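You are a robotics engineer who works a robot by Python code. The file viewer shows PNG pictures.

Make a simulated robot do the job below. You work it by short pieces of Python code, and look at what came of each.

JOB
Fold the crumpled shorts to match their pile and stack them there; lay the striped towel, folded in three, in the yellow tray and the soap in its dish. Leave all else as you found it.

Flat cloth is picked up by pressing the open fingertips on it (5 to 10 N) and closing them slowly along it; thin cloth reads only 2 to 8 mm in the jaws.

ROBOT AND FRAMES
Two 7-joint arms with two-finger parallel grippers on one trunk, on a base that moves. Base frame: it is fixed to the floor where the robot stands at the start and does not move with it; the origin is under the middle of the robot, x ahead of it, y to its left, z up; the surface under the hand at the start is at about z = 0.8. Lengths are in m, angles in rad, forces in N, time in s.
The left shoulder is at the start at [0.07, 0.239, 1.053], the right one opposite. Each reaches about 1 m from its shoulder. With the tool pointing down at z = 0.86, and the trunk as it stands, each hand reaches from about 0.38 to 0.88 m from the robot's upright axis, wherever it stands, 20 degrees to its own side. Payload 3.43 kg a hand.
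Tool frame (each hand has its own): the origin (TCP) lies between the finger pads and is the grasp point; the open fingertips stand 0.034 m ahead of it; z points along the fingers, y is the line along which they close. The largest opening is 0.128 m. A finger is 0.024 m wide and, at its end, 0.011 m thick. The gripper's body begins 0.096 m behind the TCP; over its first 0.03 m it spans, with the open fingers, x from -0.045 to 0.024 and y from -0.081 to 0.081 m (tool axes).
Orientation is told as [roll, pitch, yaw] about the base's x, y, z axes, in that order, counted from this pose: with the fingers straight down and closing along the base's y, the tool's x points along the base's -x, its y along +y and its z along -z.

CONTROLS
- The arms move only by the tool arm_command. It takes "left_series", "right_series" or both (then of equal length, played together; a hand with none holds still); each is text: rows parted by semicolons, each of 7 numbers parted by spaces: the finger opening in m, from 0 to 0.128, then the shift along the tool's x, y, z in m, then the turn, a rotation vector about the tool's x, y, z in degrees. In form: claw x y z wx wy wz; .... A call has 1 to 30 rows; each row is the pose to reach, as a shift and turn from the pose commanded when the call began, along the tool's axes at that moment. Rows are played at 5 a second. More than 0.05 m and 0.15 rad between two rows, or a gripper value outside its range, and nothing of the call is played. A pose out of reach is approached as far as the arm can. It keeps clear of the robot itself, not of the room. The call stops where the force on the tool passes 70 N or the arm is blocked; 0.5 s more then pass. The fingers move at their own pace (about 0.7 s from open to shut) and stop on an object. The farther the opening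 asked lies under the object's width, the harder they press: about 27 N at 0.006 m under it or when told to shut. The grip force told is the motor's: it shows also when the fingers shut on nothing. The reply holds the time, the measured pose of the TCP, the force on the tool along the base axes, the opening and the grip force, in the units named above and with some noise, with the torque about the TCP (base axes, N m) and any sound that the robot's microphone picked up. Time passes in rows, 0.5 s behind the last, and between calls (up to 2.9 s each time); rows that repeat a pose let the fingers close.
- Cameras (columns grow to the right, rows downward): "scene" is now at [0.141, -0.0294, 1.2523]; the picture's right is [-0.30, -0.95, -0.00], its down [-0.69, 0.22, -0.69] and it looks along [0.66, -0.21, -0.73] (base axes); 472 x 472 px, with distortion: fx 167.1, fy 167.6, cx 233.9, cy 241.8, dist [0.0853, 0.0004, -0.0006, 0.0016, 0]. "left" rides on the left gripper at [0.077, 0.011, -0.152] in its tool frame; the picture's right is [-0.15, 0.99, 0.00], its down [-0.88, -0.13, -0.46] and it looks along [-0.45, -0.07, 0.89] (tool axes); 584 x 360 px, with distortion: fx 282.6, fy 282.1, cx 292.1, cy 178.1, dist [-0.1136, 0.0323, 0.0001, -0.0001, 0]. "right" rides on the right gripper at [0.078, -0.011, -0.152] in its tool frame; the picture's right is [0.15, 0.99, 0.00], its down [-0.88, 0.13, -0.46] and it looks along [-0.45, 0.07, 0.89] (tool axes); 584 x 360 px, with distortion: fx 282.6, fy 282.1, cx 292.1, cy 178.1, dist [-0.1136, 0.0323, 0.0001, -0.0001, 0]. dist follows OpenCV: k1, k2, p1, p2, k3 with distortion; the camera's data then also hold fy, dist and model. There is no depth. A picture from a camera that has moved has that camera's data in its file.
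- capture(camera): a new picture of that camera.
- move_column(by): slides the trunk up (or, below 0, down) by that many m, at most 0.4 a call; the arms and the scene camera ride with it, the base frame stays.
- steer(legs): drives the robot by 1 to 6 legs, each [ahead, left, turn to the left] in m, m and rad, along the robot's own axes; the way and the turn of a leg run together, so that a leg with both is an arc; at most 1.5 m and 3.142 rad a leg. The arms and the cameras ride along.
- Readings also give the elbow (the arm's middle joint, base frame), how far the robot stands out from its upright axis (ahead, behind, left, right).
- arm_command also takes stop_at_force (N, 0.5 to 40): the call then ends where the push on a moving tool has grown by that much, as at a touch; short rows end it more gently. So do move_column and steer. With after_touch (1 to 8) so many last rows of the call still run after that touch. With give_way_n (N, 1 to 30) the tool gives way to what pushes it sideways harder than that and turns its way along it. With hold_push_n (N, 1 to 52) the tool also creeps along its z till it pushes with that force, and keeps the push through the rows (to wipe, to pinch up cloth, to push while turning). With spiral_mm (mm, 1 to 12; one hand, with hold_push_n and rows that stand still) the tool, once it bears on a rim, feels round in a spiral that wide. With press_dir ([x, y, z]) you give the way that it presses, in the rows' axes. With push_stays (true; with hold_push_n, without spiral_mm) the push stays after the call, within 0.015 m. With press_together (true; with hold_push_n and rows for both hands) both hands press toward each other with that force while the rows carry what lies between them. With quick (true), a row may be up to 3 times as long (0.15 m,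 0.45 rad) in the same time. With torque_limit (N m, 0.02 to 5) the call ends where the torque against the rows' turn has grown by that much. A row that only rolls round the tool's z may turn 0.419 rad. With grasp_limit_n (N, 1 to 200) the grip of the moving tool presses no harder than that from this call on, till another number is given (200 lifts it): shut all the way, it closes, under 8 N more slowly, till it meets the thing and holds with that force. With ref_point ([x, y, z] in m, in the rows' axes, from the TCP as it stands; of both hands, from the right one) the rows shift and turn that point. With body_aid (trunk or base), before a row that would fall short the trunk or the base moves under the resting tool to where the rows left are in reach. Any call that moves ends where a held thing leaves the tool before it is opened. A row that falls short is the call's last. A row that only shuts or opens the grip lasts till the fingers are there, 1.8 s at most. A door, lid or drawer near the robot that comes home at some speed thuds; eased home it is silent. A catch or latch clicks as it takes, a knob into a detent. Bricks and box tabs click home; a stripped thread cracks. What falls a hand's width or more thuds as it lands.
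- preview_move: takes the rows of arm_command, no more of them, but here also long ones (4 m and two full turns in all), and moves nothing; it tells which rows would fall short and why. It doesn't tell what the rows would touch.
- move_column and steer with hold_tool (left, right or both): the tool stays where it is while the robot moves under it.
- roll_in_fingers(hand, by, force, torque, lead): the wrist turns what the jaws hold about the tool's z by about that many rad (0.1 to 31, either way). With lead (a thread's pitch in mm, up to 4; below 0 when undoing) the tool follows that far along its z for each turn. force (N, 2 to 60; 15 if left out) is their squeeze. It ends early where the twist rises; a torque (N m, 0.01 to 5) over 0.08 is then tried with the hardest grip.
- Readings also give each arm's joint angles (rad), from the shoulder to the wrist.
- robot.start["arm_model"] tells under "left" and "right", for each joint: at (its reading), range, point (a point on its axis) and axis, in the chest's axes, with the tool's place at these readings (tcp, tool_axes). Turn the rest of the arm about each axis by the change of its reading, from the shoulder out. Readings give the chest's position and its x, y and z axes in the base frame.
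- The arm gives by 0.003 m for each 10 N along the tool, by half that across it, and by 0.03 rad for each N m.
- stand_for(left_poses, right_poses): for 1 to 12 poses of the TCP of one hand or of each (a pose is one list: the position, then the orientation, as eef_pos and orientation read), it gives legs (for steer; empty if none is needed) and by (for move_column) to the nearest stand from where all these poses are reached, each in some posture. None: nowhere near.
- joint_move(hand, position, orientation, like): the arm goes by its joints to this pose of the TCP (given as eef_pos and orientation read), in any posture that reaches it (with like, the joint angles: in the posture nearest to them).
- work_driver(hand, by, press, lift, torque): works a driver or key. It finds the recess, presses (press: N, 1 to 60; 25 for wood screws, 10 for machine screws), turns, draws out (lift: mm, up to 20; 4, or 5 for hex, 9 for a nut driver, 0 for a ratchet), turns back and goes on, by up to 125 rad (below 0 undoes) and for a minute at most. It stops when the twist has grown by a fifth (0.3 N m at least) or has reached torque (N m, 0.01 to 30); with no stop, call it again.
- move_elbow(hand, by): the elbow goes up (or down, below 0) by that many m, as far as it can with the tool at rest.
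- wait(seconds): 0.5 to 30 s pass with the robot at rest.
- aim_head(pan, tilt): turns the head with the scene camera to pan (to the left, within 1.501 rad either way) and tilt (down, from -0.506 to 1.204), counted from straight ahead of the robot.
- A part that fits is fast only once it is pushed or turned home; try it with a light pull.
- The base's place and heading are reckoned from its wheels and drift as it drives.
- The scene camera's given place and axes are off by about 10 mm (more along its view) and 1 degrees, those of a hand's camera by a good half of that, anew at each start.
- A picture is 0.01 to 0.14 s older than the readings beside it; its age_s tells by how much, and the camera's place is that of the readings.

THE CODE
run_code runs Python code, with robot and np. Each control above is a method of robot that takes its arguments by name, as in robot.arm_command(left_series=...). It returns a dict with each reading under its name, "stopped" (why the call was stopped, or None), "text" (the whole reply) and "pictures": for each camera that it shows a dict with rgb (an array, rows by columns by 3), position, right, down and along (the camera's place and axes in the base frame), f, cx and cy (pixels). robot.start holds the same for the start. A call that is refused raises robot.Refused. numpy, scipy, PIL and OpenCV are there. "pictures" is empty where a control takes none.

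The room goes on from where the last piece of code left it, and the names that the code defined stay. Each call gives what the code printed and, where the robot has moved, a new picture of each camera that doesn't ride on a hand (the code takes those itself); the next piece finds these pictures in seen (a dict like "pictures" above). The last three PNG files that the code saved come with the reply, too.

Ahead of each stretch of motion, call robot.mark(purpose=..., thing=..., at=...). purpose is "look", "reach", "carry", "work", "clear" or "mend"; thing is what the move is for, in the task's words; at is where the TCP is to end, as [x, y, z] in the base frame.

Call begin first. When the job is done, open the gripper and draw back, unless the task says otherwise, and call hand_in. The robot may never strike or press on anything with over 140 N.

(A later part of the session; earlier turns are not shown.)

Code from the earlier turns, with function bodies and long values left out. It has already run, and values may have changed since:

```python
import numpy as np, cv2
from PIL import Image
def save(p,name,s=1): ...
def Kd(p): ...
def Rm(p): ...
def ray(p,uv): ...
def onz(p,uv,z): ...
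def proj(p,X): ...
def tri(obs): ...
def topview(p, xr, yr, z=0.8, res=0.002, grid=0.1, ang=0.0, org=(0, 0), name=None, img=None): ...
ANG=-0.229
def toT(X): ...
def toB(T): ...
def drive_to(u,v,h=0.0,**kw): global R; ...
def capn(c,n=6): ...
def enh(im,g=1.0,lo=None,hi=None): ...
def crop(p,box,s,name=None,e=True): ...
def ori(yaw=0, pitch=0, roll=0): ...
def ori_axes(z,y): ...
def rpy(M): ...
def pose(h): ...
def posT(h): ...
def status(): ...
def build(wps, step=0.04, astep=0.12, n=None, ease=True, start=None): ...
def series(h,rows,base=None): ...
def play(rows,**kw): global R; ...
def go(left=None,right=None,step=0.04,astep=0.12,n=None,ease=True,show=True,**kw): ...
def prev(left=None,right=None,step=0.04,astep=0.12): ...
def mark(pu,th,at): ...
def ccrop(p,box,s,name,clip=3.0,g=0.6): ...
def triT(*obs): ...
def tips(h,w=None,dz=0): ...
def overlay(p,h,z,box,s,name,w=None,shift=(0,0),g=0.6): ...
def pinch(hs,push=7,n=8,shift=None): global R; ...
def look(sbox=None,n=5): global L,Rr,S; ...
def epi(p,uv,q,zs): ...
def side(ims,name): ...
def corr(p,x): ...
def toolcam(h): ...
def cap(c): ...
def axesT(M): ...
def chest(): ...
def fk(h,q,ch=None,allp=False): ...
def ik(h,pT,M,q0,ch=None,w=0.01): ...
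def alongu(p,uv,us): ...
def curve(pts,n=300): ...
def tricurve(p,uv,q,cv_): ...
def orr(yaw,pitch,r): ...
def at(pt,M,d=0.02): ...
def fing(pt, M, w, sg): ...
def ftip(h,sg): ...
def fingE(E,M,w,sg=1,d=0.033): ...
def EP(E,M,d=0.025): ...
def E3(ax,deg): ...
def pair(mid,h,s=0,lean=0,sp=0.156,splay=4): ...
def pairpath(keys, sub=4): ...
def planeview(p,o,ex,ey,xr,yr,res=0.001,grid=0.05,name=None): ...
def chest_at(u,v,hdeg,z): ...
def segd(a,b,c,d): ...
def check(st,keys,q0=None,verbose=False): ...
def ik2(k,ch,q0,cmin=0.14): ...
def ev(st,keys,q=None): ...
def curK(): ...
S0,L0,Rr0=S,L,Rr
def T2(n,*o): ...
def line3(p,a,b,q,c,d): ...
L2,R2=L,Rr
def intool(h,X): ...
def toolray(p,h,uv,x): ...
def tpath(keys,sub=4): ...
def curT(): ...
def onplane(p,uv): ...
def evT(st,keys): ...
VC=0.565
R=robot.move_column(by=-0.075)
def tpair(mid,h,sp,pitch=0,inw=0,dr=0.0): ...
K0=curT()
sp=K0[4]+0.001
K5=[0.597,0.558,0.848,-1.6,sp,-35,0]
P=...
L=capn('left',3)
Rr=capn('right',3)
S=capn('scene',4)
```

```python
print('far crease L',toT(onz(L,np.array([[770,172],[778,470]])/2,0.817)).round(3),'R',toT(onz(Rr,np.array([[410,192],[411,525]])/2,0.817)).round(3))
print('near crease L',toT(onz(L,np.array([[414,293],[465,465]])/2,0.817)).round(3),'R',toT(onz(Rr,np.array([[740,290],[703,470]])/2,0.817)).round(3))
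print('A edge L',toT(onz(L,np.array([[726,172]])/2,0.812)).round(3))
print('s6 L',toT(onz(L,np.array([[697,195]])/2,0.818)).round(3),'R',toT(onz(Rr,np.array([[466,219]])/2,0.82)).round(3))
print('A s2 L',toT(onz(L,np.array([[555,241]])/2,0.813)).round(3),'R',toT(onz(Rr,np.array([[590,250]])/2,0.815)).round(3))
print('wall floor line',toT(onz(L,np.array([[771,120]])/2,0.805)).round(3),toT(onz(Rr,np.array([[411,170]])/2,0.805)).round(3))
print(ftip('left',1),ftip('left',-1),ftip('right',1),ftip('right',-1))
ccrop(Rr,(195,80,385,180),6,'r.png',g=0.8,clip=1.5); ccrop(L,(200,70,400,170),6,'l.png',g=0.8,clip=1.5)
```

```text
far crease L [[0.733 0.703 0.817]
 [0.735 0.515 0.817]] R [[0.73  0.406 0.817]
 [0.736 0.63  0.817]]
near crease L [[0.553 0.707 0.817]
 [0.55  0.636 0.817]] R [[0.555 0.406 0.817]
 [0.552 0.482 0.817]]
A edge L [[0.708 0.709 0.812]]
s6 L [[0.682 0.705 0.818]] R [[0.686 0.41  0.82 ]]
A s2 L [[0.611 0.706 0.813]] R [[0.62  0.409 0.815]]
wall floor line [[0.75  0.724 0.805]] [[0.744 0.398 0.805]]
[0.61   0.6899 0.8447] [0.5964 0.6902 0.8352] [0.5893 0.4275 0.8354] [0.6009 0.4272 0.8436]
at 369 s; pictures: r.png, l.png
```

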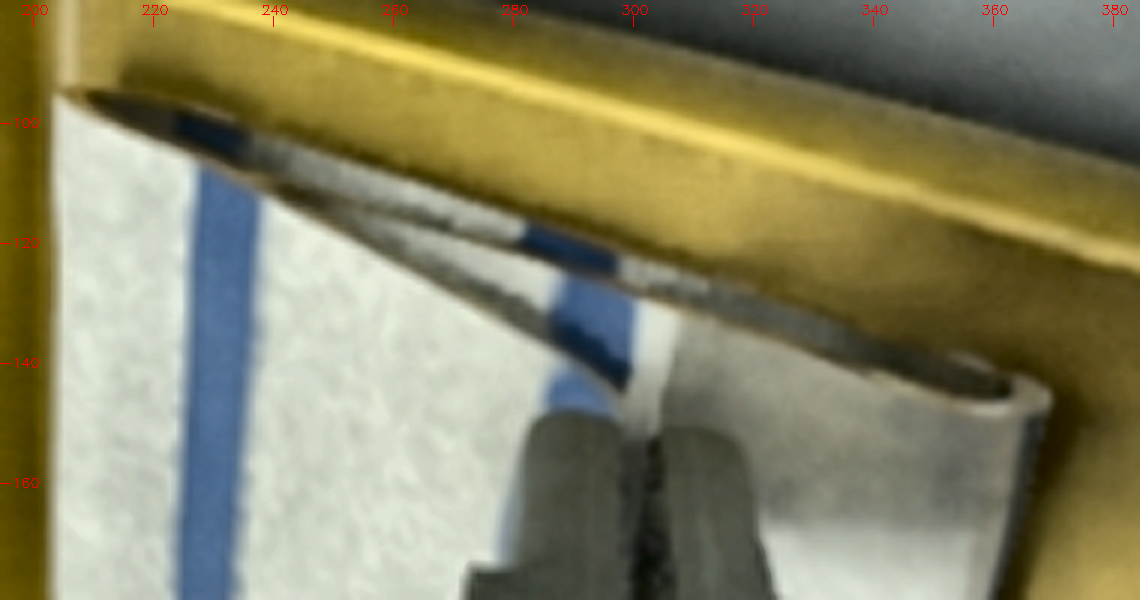

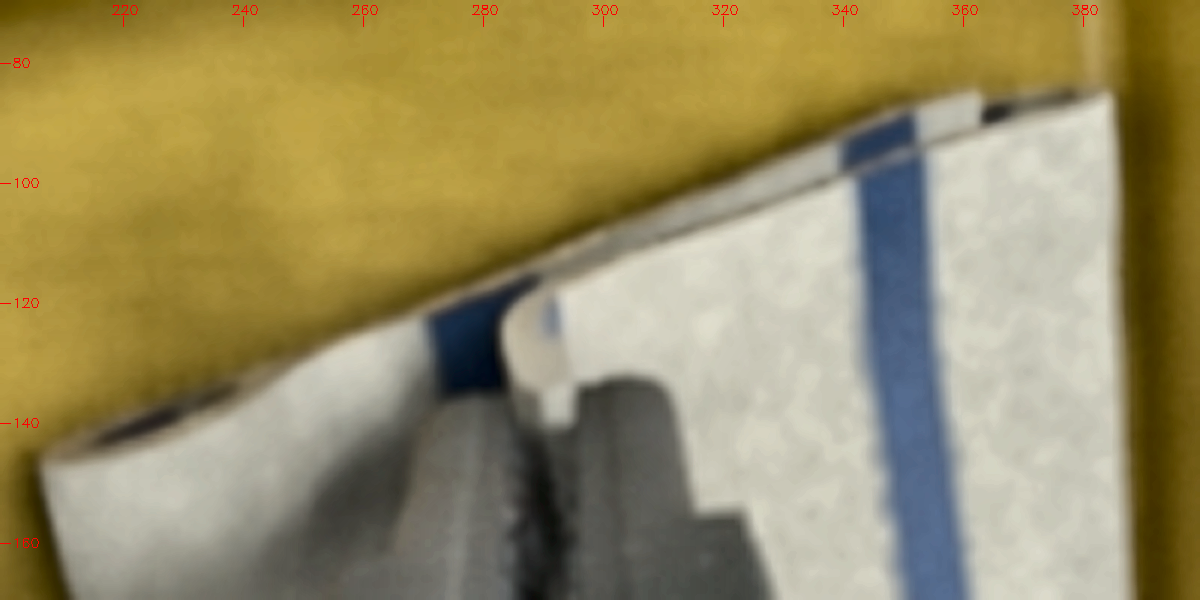

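```python
pl0,pr0=posT('left'),posT('right'); ML0,MR0=pose('left')[1],pose('right')[1]
a=pl0+[-0.018,0,-0.005]; b=pr0+[-0.018,-0.001,-0.005]
mark('work','striped towel',a)
rows=build(dict(left=[(a,ML0,0)],right=[(b,MR0,0)]),n=3)
for dz,g in ((0.003,0.016),(0.006,0.03)):
    rows['left'].append((toB(a+[0,0,dz]),ML0,g)); rows['right'].append((toB(b+[0,0,dz]),MR0,g))
print(robot.preview_move(**{h+'_series':series(h,rows[h]) for h in rows})['text'])
play(rows); status()
L=capn('left',3); Rr=capn('right',3); save(L,'l.png',2); save(Rr,'r.png',2)
print('soap',toT(onz(S,np.array([[352,332],[376,337],[381,353],[355,346]]),0.825)).round(3))
```

```text
every row is in reach
t 370.2 stopped None
left [0.5652 0.6909 0.8688] rpy [ 34.9   0.  -91.6] w 0.0297 gf 0.0 F [-1.3  0.6  1.6] q [0.948, 0.838, -1.972, 2.276, 0.023, -1.367, 0.225] elb [0.44 1.01 1.19]
right [0.5573 0.4267 0.8683] rpy [-35.1   0.1  88.4] w 0.0304 gf 0.1 F [-0.9 -0.3  1.2] q [1.143, 0.232, -2.203, 2.143, 0.311, -1.66, 0.698] elb [0.58 0.16 1.18]
  >> left joints allow a turn about the tool's z of: [3.665, -4.712]
  >> right joints allow a turn about the tool's z of: [4.189, -4.014]
soap [[ 0.562 -0.004  0.825]
 [ 0.55  -0.085  0.825]
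 [ 0.498 -0.069  0.825]
 [ 0.513  0.01   0.825]]
at 370 s; pictures: scene, l.png, r.png
```

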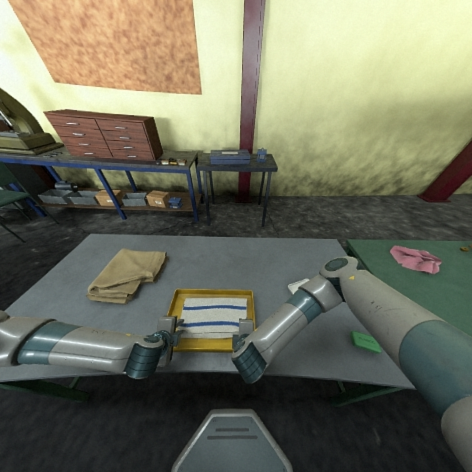

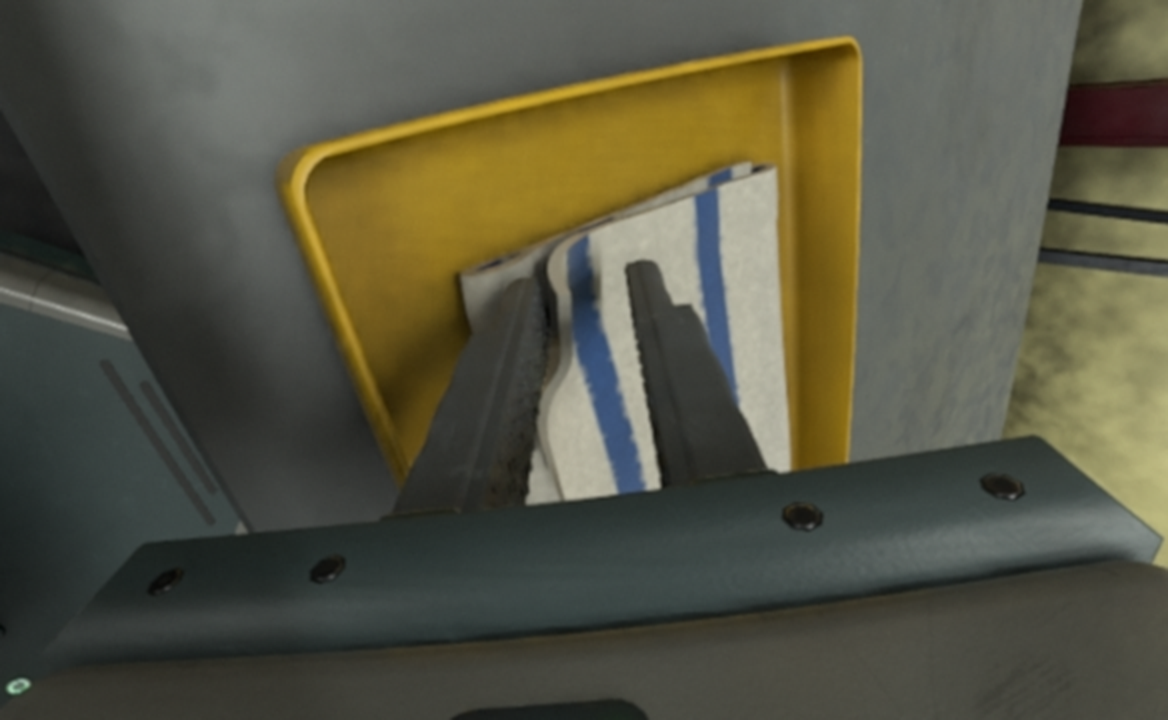

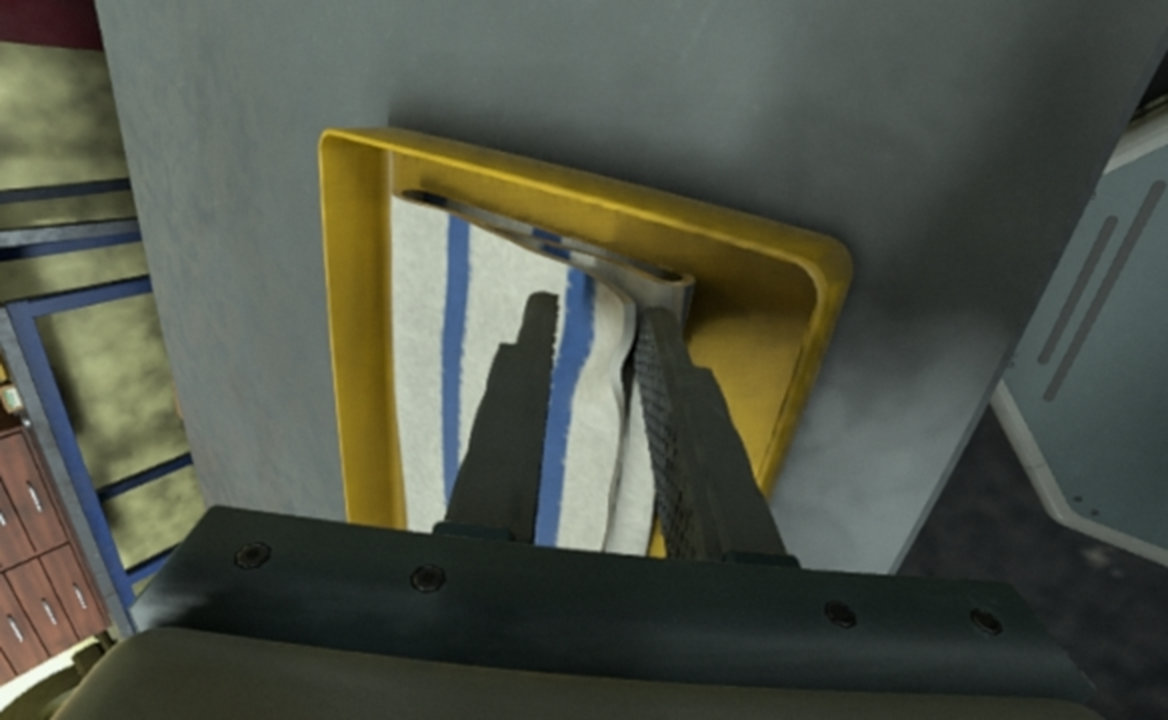

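```python
a,b=posT('left'),posT('right')
mark('clear','striped towel',a+[-0.025,0,0.06])
(_,MLm,_),(_,MRm,_)=tpair([0.7,VC,0.9],-1.6,0.27,-22,0)
r1=build(dict(left=[(a+[-0.024,0,0.008],ML0,0.032),(a+[-0.026,0.003,0.05],MLm,0.035)],right=[(b+[-0.024,0,0.008],MR0,0.032),(b+[-0.026,-0.004,0.05],MRm,0.035)]),step=0.014)
r2=build(dict(left=[((0.575,0.71,0.99),ori(-88,0,10),0.05),((0.63,0.74,1.07),ori(-85,0),0.06)],right=[((0.545,0.32,0.985),ori(86,0,-8),0.05),((0.545,-0.035,0.965),ori(81,0),0.08)]),start={h:r1[h][-1] for h in r1})
print(len(r1['left']),len(r2['left']),robot.preview_move(**{h+'_series':series(h,r1[h]+r2[h]) for h in r1})['text'])
play(r1)
mark('reach','soap',[0.545,-0.035,0.85])
play(r2); status()
L=capn('left',5); Rr=capn('right',5); S=capn('scene',6); save(L,'l.png',2); save(Rr,'r.png',2); ccrop(S,(120,220,400,380),4.2,'s.png',g=0.9,clip=1.0)
```

```text
6 13 every row is in reach
t 376.4 stopped None
left [0.6293 0.7401 1.0702] rpy [ -0.1   0.1 -85.4] w 0.0598 gf 0.1 F [-0.1  0.1  0.6] q [1.524, 0.937, -1.723, 2.129, 1.445, -1.426, -0.302] elb [0.47 1.04 1.36]
right [ 0.5435 -0.0346  0.9653] rpy [ 0.1  0.  80.8] w 0.0784 gf 0.1 F [ 0.7 -0.4  0. ] q [1.553, 1.456, -2.082, 2.046, 1.306, -1.107, -0.742] elb [ 0.29 -0.19  1.36]
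  >> left joints allow a turn about the tool's z of: [2.618, -3.316]
  >> right joints allow a turn about the tool's z of: [3.665, -2.269]
at 376 s; pictures: scene, l.png, r.png, s.png
```

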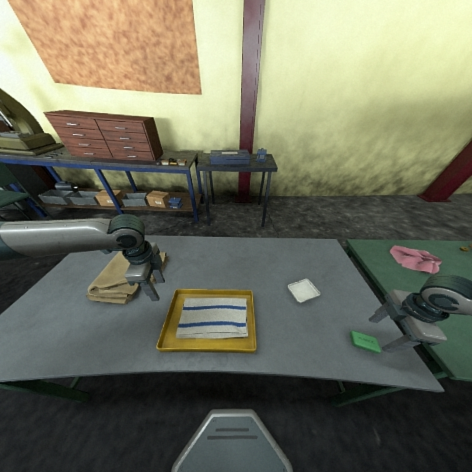

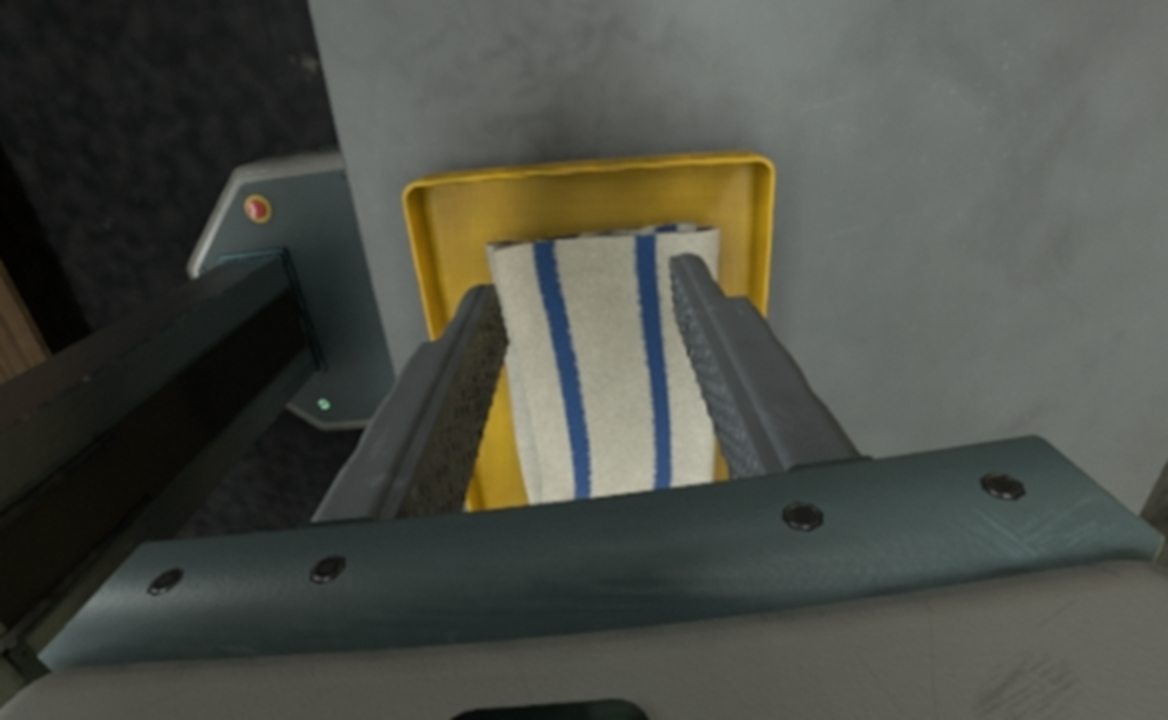

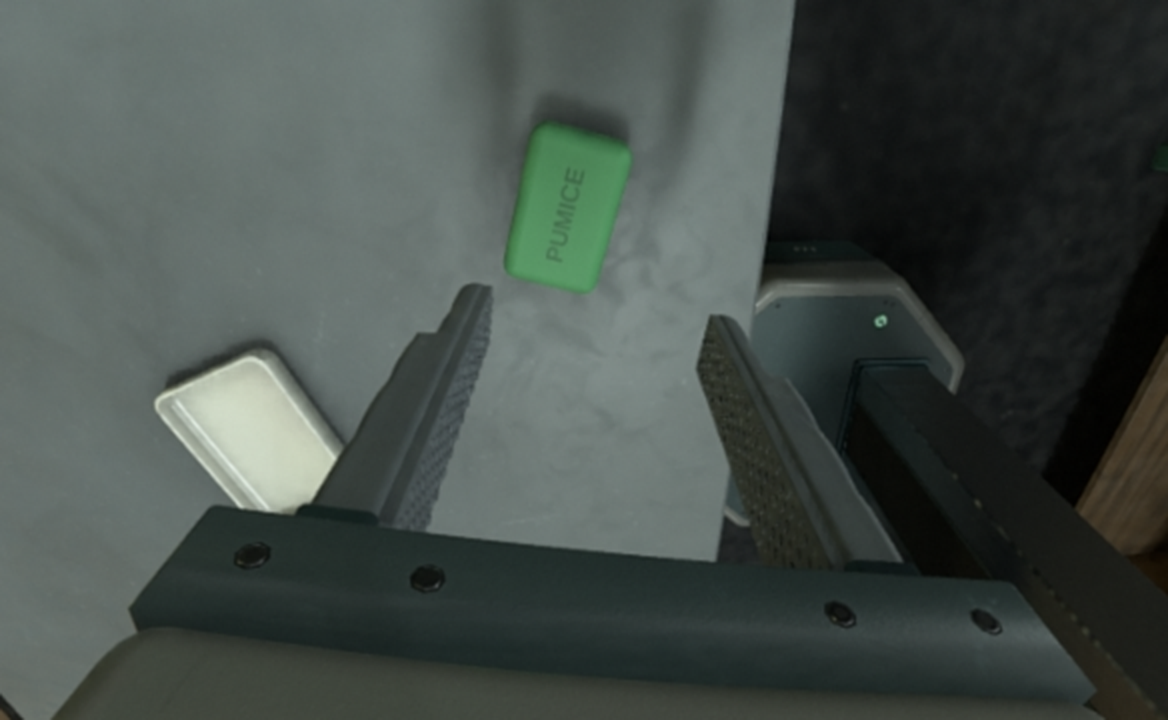

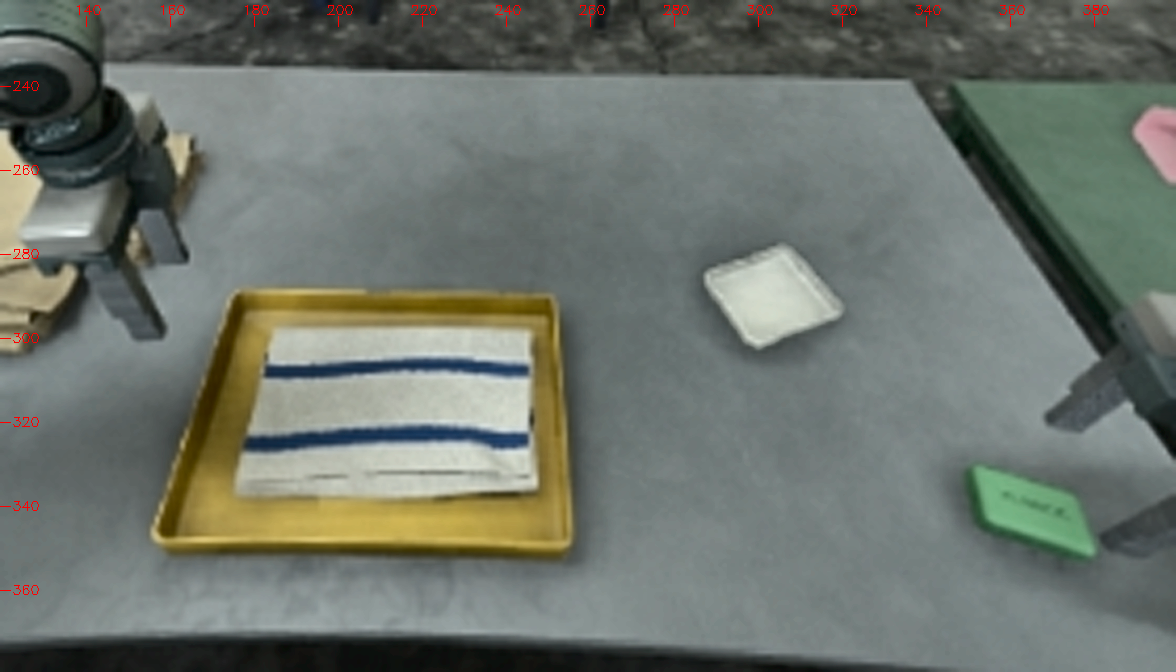

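```python
R5=Rr
topview(Rr,(0.48,0.64),(-0.12,0.04),z=0.82,res=0.0002,grid=0.02,ang=ANG,name='t1.png')
a=topview(Rr,(0.68,0.88),(0.02,0.22),z=0.822,res=0.0004,grid=0.02,ang=ANG); b=topview(R2,(0.68,0.88),(0.02,0.22),z=0.822,res=0.0004,grid=0.02,ang=ANG); c=topview(L0,(0.68,0.88),(0.02,0.22),z=0.822,res=0.0004,grid=0.02,ang=ANG)
Image.fromarray(np.hstack([a,b,c])).save('t2.png')
ccrop(S,(165,280,265,355),11,'s.png',g=1.0,clip=1.0)
```

```text
at 376 s; pictures: t1.png, t2.png, s.png
```

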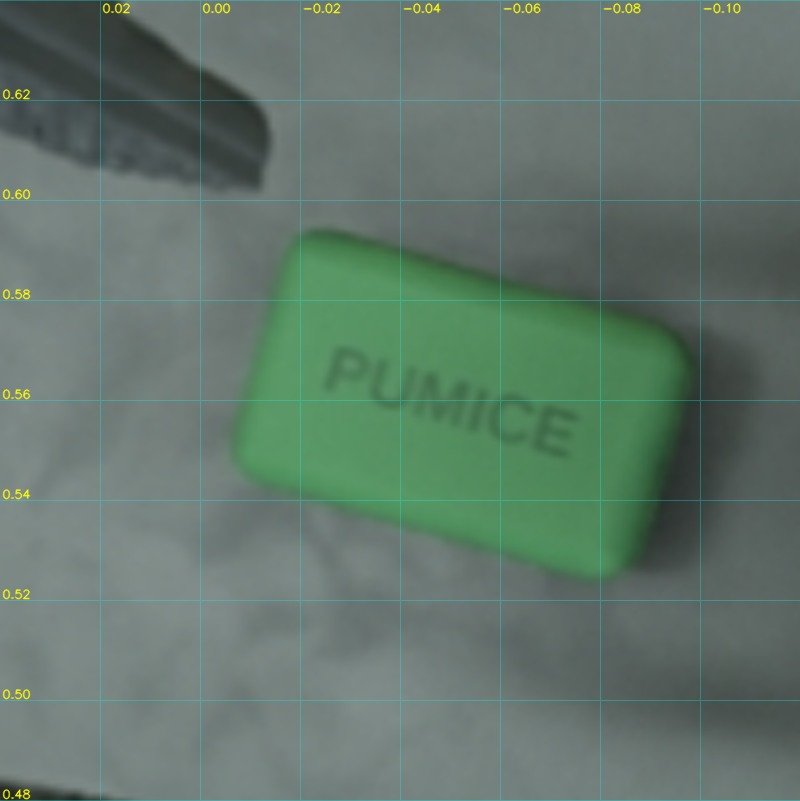

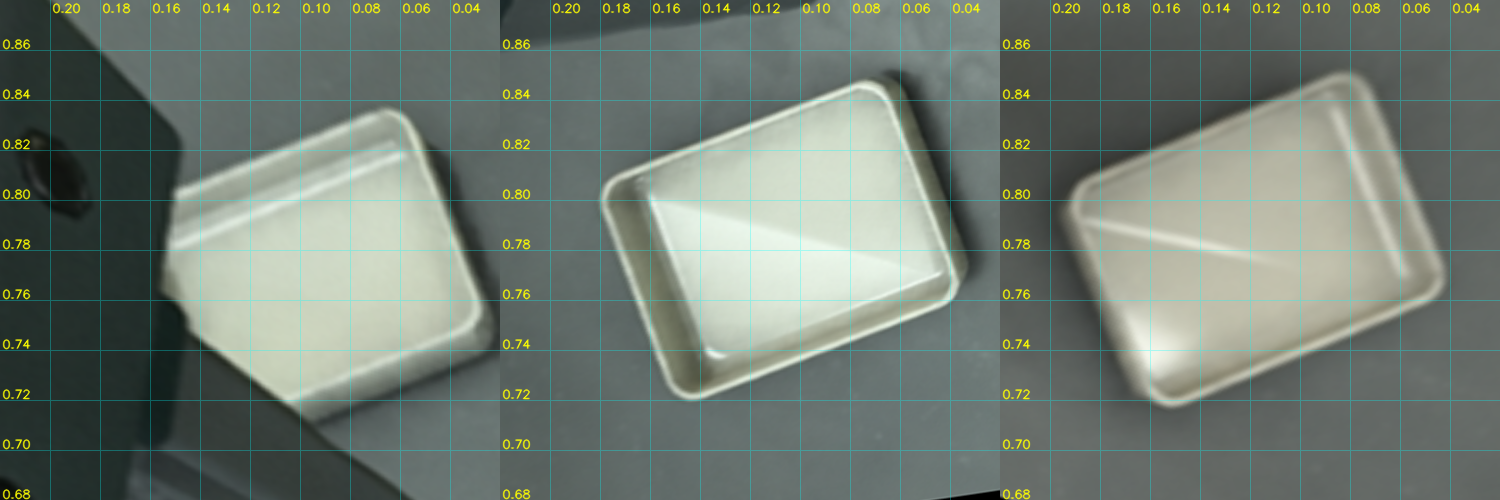

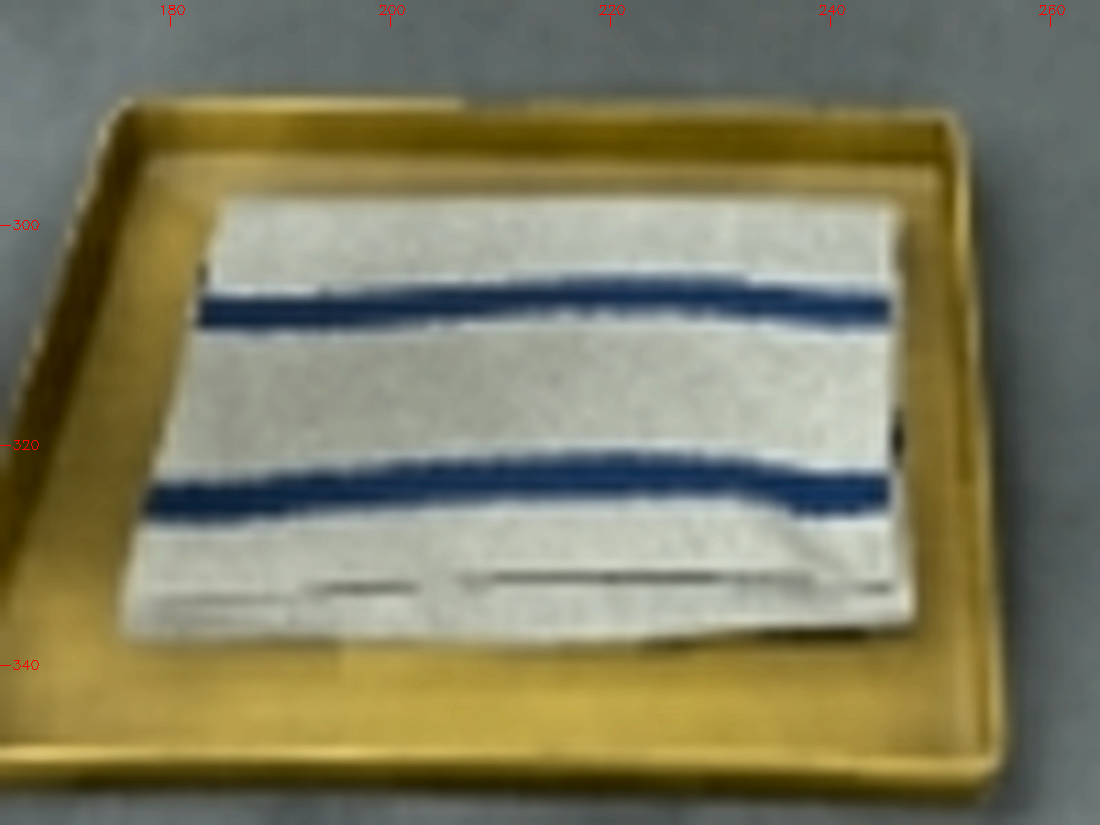

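```python
Ms=ori(74.5,0); gs=np.array([0.559,-0.052,0.845])
mark('reach','soap',gs)
go(right=[(gs+[0,0,0.045],Ms,0.078),(gs,Ms,0.078)],step=0.025)
Rr=capn('right',3); save(Rr,'r.png',1.5)
play({'right':[(toB(gs),Ms,0.04)]*2},grasp_limit_n=15); status()
Rr=capn('right',3); save(Rr,'r2.png',1.5)
```

```text
t 378.1 stopped None
left [0.6296 0.7402 1.0695] rpy [ -0.1   0.1 -85.4] w 0.0598 gf 0.0 F [ 0.2 -0.1  0.6] q [1.524, 0.939, -1.721, 2.129, 1.445, -1.426, -0.302] elb [0.47 1.04 1.36]
right [ 0.5592 -0.0519  0.8445] rpy [ 0.1 -0.2 74.8] w 0.0784 gf 0.0 F [0.7 0.1 0.8] q [1.299, 1.281, -2.115, 1.777, 1.262, -0.808, -0.651] elb [ 0.35 -0.17  1.32]
  >> right joints allow a turn about the tool's z of: [3.665, -2.443]
t 379.0 stopped None
left [0.6294 0.7403 1.0695] rpy [ -0.1   0.1 -85.4] w 0.0598 gf 0.1 F [-0.3 -0.3  0.4] q [1.524, 0.939, -1.721, 2.129, 1.445, -1.426, -0.302] elb [0.47 1.04 1.36]
right [ 0.5583 -0.0526  0.8451] rpy [ 0.2  0.  74.2] w 0.0584 gf 0.0 F [-0.1 -0.1  0.2] q [1.299, 1.281, -2.114, 1.778, 1.258, -0.813, -0.639] elb [ 0.35 -0.17  1.32]
  >> right joints allow a turn about the tool's z of: [3.665, -2.443]
at 379 s; pictures: scene, r.png, r2.png
```

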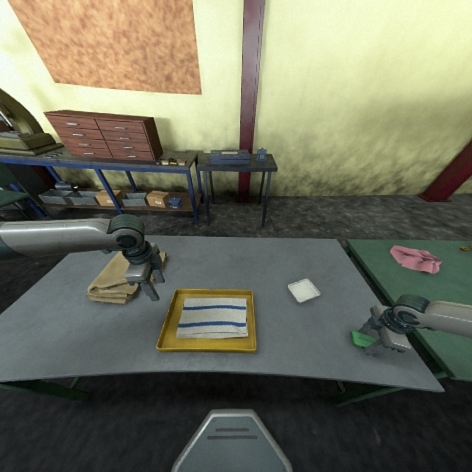

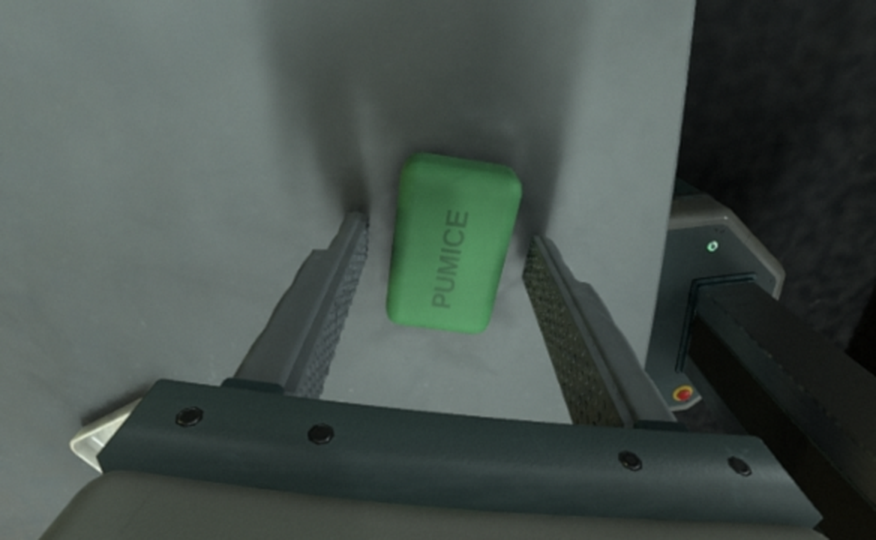

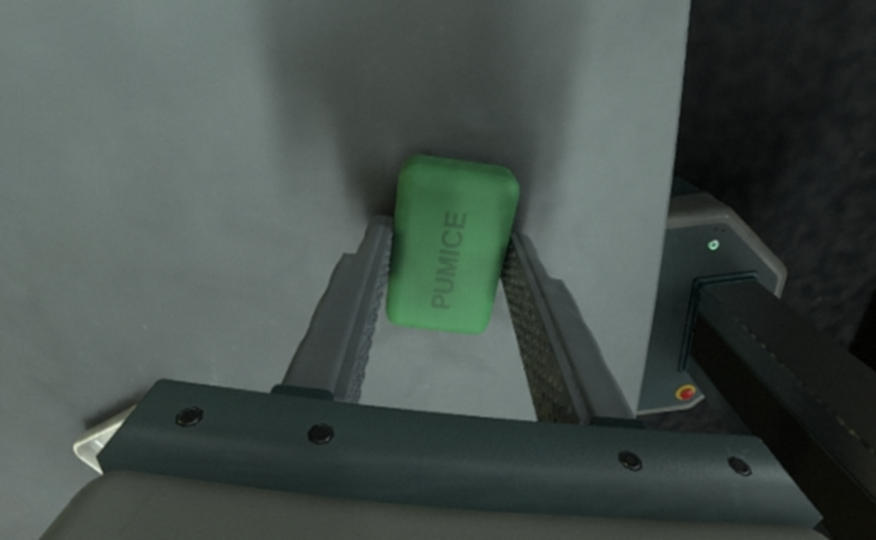

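```python
p,M=pose('right')
play({'right':[(p,M,0.0)]},grasp_limit_n=15); status()
if R['right_finger_force']>5 and R['right_gripper_width']>0.04:
    Md=ori(111,0); gd=np.array([0.773,0.10,0.89])
    mark('carry','soap',[0.773,0.10,0.85])
    go(right=[(gs+[0.01,0.005,0.05],ori(77,0),0),((0.70,0.05,0.925),ori(100,0),0),(gd,Md,0)],step=0.03)
    Rr=capn('right',5); save(Rr,'r.png',2)
```

```text
t 379.4 stopped None
left [0.6295 0.7402 1.0695] rpy [ -0.1   0.1 -85.4] w 0.0598 gf 0.1 F [-0.2 -0.3  0.4] q [1.524, 0.939, -1.721, 2.129, 1.445, -1.426, -0.302] elb [0.47 1.04 1.36]
right [ 0.5584 -0.0526  0.8452] rpy [ 0.2  0.  74.2] w 0.0539 gf 13.1 F [ 0.2 -0.1  1.2] q [1.299, 1.281, -2.114, 1.777, 1.26, -0.813, -0.639] elb [ 0.35 -0.17  1.32]
  >> right joints allow a turn about the tool's z of: [3.665, -2.443]
t 382.4 stopped None
left [0.6294 0.7407 1.0699] rpy [ -0.1   0.  -85.4] w 0.0598 gf 0.0 F [ 0.2 -0.3 -0.2] q [1.525, 0.941, -1.721, 2.135, 1.445, -1.428, -0.298] elb [0.47 1.04 1.36]
right [0.7728 0.1013 0.8901] rpy [ -0.3   0.5 110.8] w 0.0536 gf 12.9 F [ 0.8 -0.3 -1.4] q [1.388, 0.791, -1.977, 1.412, 1.501, -1.016, -1.248] elb [ 0.52 -0.05  1.31]
  >> right joints allow a turn about the tool's z of: [4.189, -1.745]
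at 382 s; pictures: scene, r.png
```

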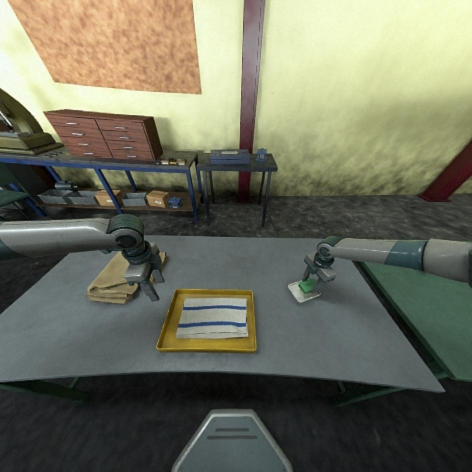

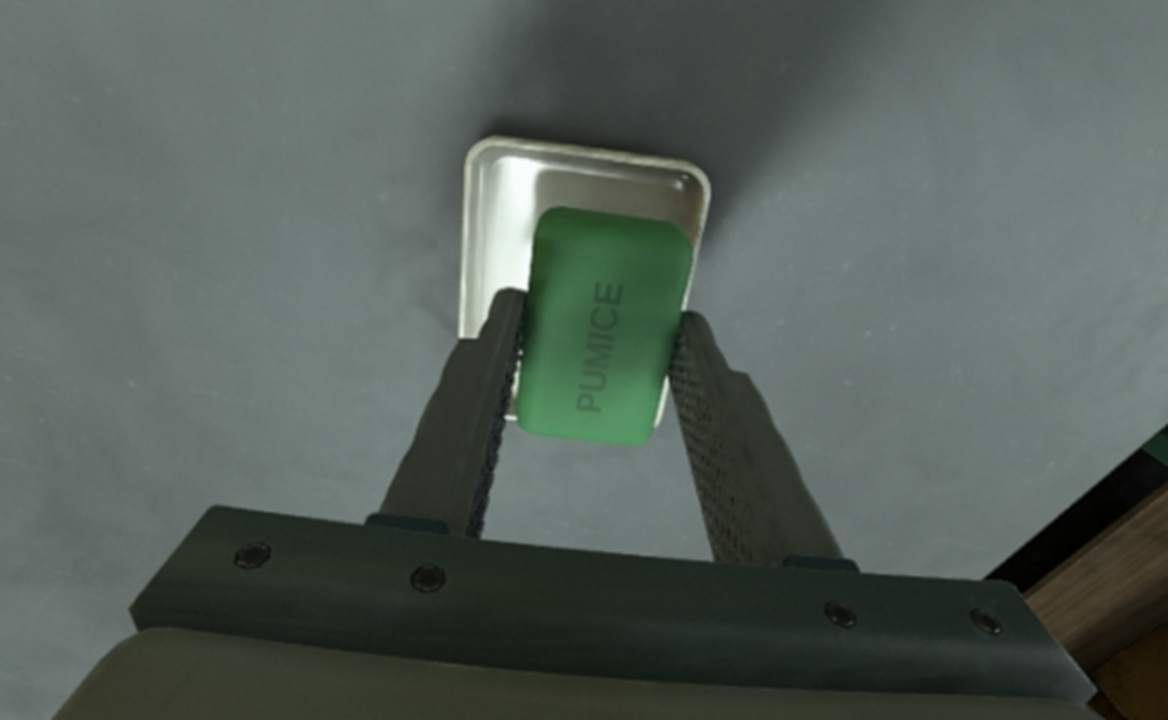

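```python
for z in (0.818,0.824):
    P_=toT(onz(Rr,np.array([[466,170],[458,330],[710,200],[664,415],[520,137],[670,157],[510,421]])/2,z))
    A=axesT(pose('right')[1]); print(z,((P_-posT('right'))@A)[:,:2].round(4).tolist())
print('soap ends',[toolray(Rr,'right',uv,0)[1] for uv in [(300,200)]])
P0,M=pose('right')
for uv in ((615/2,212/2),(585/2,441/2)):
    print(intool('right',toT(onz(Rr,np.array([uv]),P0[2]-0.034+0.008))[0]))
topview(Rr,(0.68,0.88),(0.0,0.2),z=0.822,res=0.00025,grid=0.02,ang=ANG,name='t1.png');
```

```text
0.818 [[0.0423, -0.059], [-0.027, -0.059], [0.0439, 0.0382], [-0.0577, 0.0396], [0.0573, -0.039], [0.0579, 0.0191], [-0.0713, -0.0325]]
0.824 [[0.0433, -0.0578], [-0.0242, -0.0579], [0.0449, 0.0367], [-0.054, 0.0381], [0.058, -0.0385], [0.0585, 0.0182], [-0.0673, -0.0321]]
soap ends [np.float64(-0.0015)]
[ 0.0434 -0.0022  0.0264]
[-0.0453  0.0003  0.0256]
at 382 s; pictures: t1.png
```

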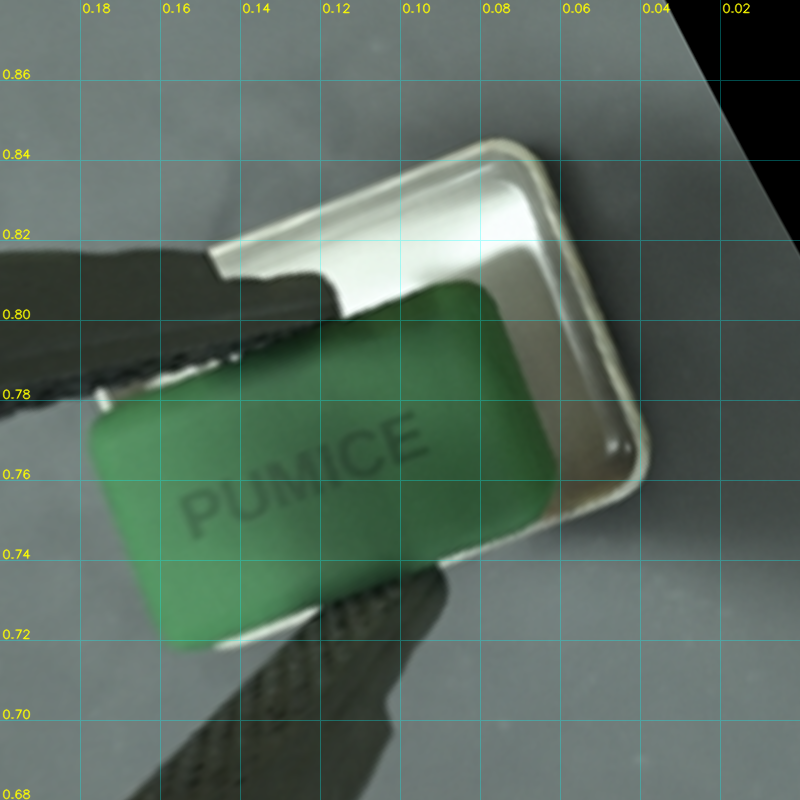

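```python
A=axesT(pose('right')[1]); c=posT('right')+A[:,0]*(-0.0045)+A[:,1]*(-0.010); print(c)
mark('carry','soap',[c[0],c[1],0.848])
go(right=[((c[0],c[1],0.874),Md,0),((c[0],c[1],0.86),Md,0)],step=0.012,show=False)
go(right=[((c[0],c[1],0.842),Md,0)],step=0.003,stop_at_force=3)
Rr=capn('right',3); save(Rr,'r.png',1.5)
```

```text
[0.7805 0.109  0.8901]
t 385.3 stopped stopped in row 6 (right hand): the force on the tool changed by as much as was asked; the commanded pose now lies on the row's line, as far along as the tool got
left [0.6299 0.7407 1.0695] rpy [ -0.2   0.  -85.4] w 0.0598 gf 0.0 F [0.1 0.1 0.1] q [1.525, 0.939, -1.721, 2.133, 1.445, -1.426, -0.3] elb [0.47 1.04 1.36]
right [0.7808 0.1083 0.8491] rpy [  0.2  -0.2 111.2] w 0.0536 gf 13.0 F [ 0.9 -0.4 -1.7] q [1.319, 0.724, -1.981, 1.29, 1.536, -0.965, -1.312] elb [ 0.53 -0.03  1.28]
  >> right joints allow a turn about the tool's z of: [4.189, -1.571]
  >> stopped in row 6 (right hand): the force on the tool changed by as much as was asked; the commanded pose now lies on the row's line, as far along as the tool got
at 385 s; pictures: scene, r.png
```

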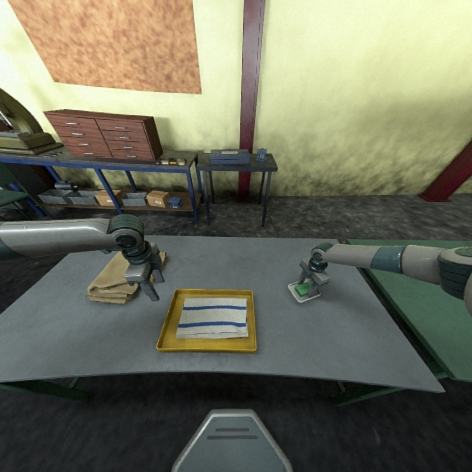

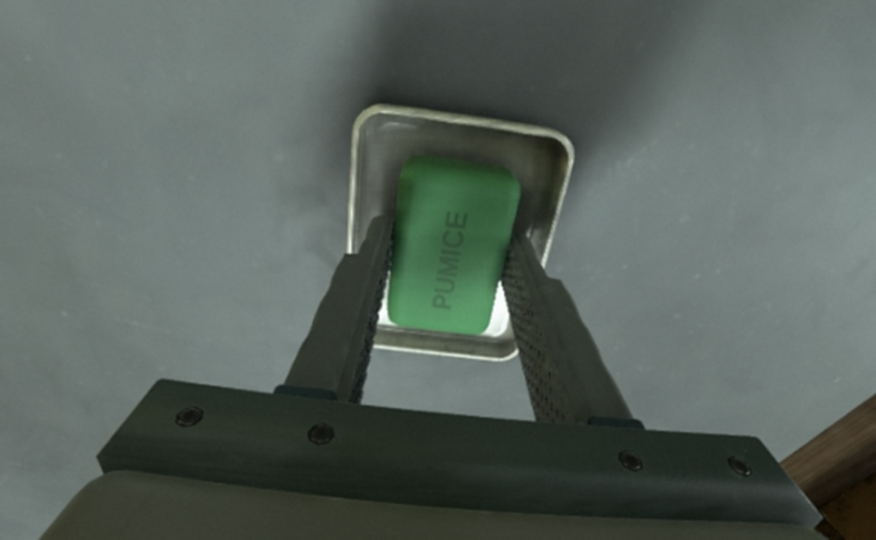

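```python
p,M=pose('right'); mark('clear','soap',[0.68,0.10,1.08])
play({'right':[(p,M,0.063)]*2},grasp_limit_n=200); status()
if R['right_gripper_width']>0.059:
    q=toT(p)
    go(right=[(q+[0,0,0.04],M,0.063),(q+[-0.02,0,0.12],ori(105,0),0.08),((0.68,0.13,1.08),ori(92,-8),0.09)],step=0.03)
    L=capn('left',5); Rr=capn('right',5); S=capn('scene',8); save(L,'l.png',2); save(Rr,'r.png',2); save(S,'s.png',2.5)
```

```text
t 386.1 stopped None
left [0.6295 0.741  1.0698] rpy [ -0.1   0.  -85.4] w 0.0598 gf 0.1 F [-0.2  0.4  0.2] q [1.525, 0.939, -1.721, 2.133, 1.445, -1.426, -0.3] elb [0.47 1.04 1.36]
right [0.7807 0.1092 0.8493] rpy [  0.2  -0.2 111.2] w 0.0626 gf 0.0 F [ 0.9 -0.7  0.4] q [1.319, 0.723, -1.981, 1.288, 1.538, -0.965, -1.312] elb [ 0.53 -0.03  1.28]
  >> right joints allow a turn about the tool's z of: [4.189, -1.571]
t 388.7 stopped None
left [0.6298 0.7407 1.0697] rpy [ -0.1   0.  -85.4] w 0.0598 gf 0.0 F [0.4 0.4 0.4] q [1.527, 0.939, -1.721, 2.131, 1.449, -1.428, -0.302] elb [0.47 1.04 1.36]
right [0.6792 0.13   1.08  ] rpy [-0.1 -8.1 91.9] w 0.0886 gf 0.0 F [-0.1 -0.9  1. ] q [1.686, 1.079, -1.894, 1.939, 1.635, -1.237, -0.763] elb [ 0.44 -0.13  1.39]
  >> right joints allow a turn about the tool's z of: [3.665, -2.094]
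at 389 s; pictures: scene, l.png, r.png, s.png
```

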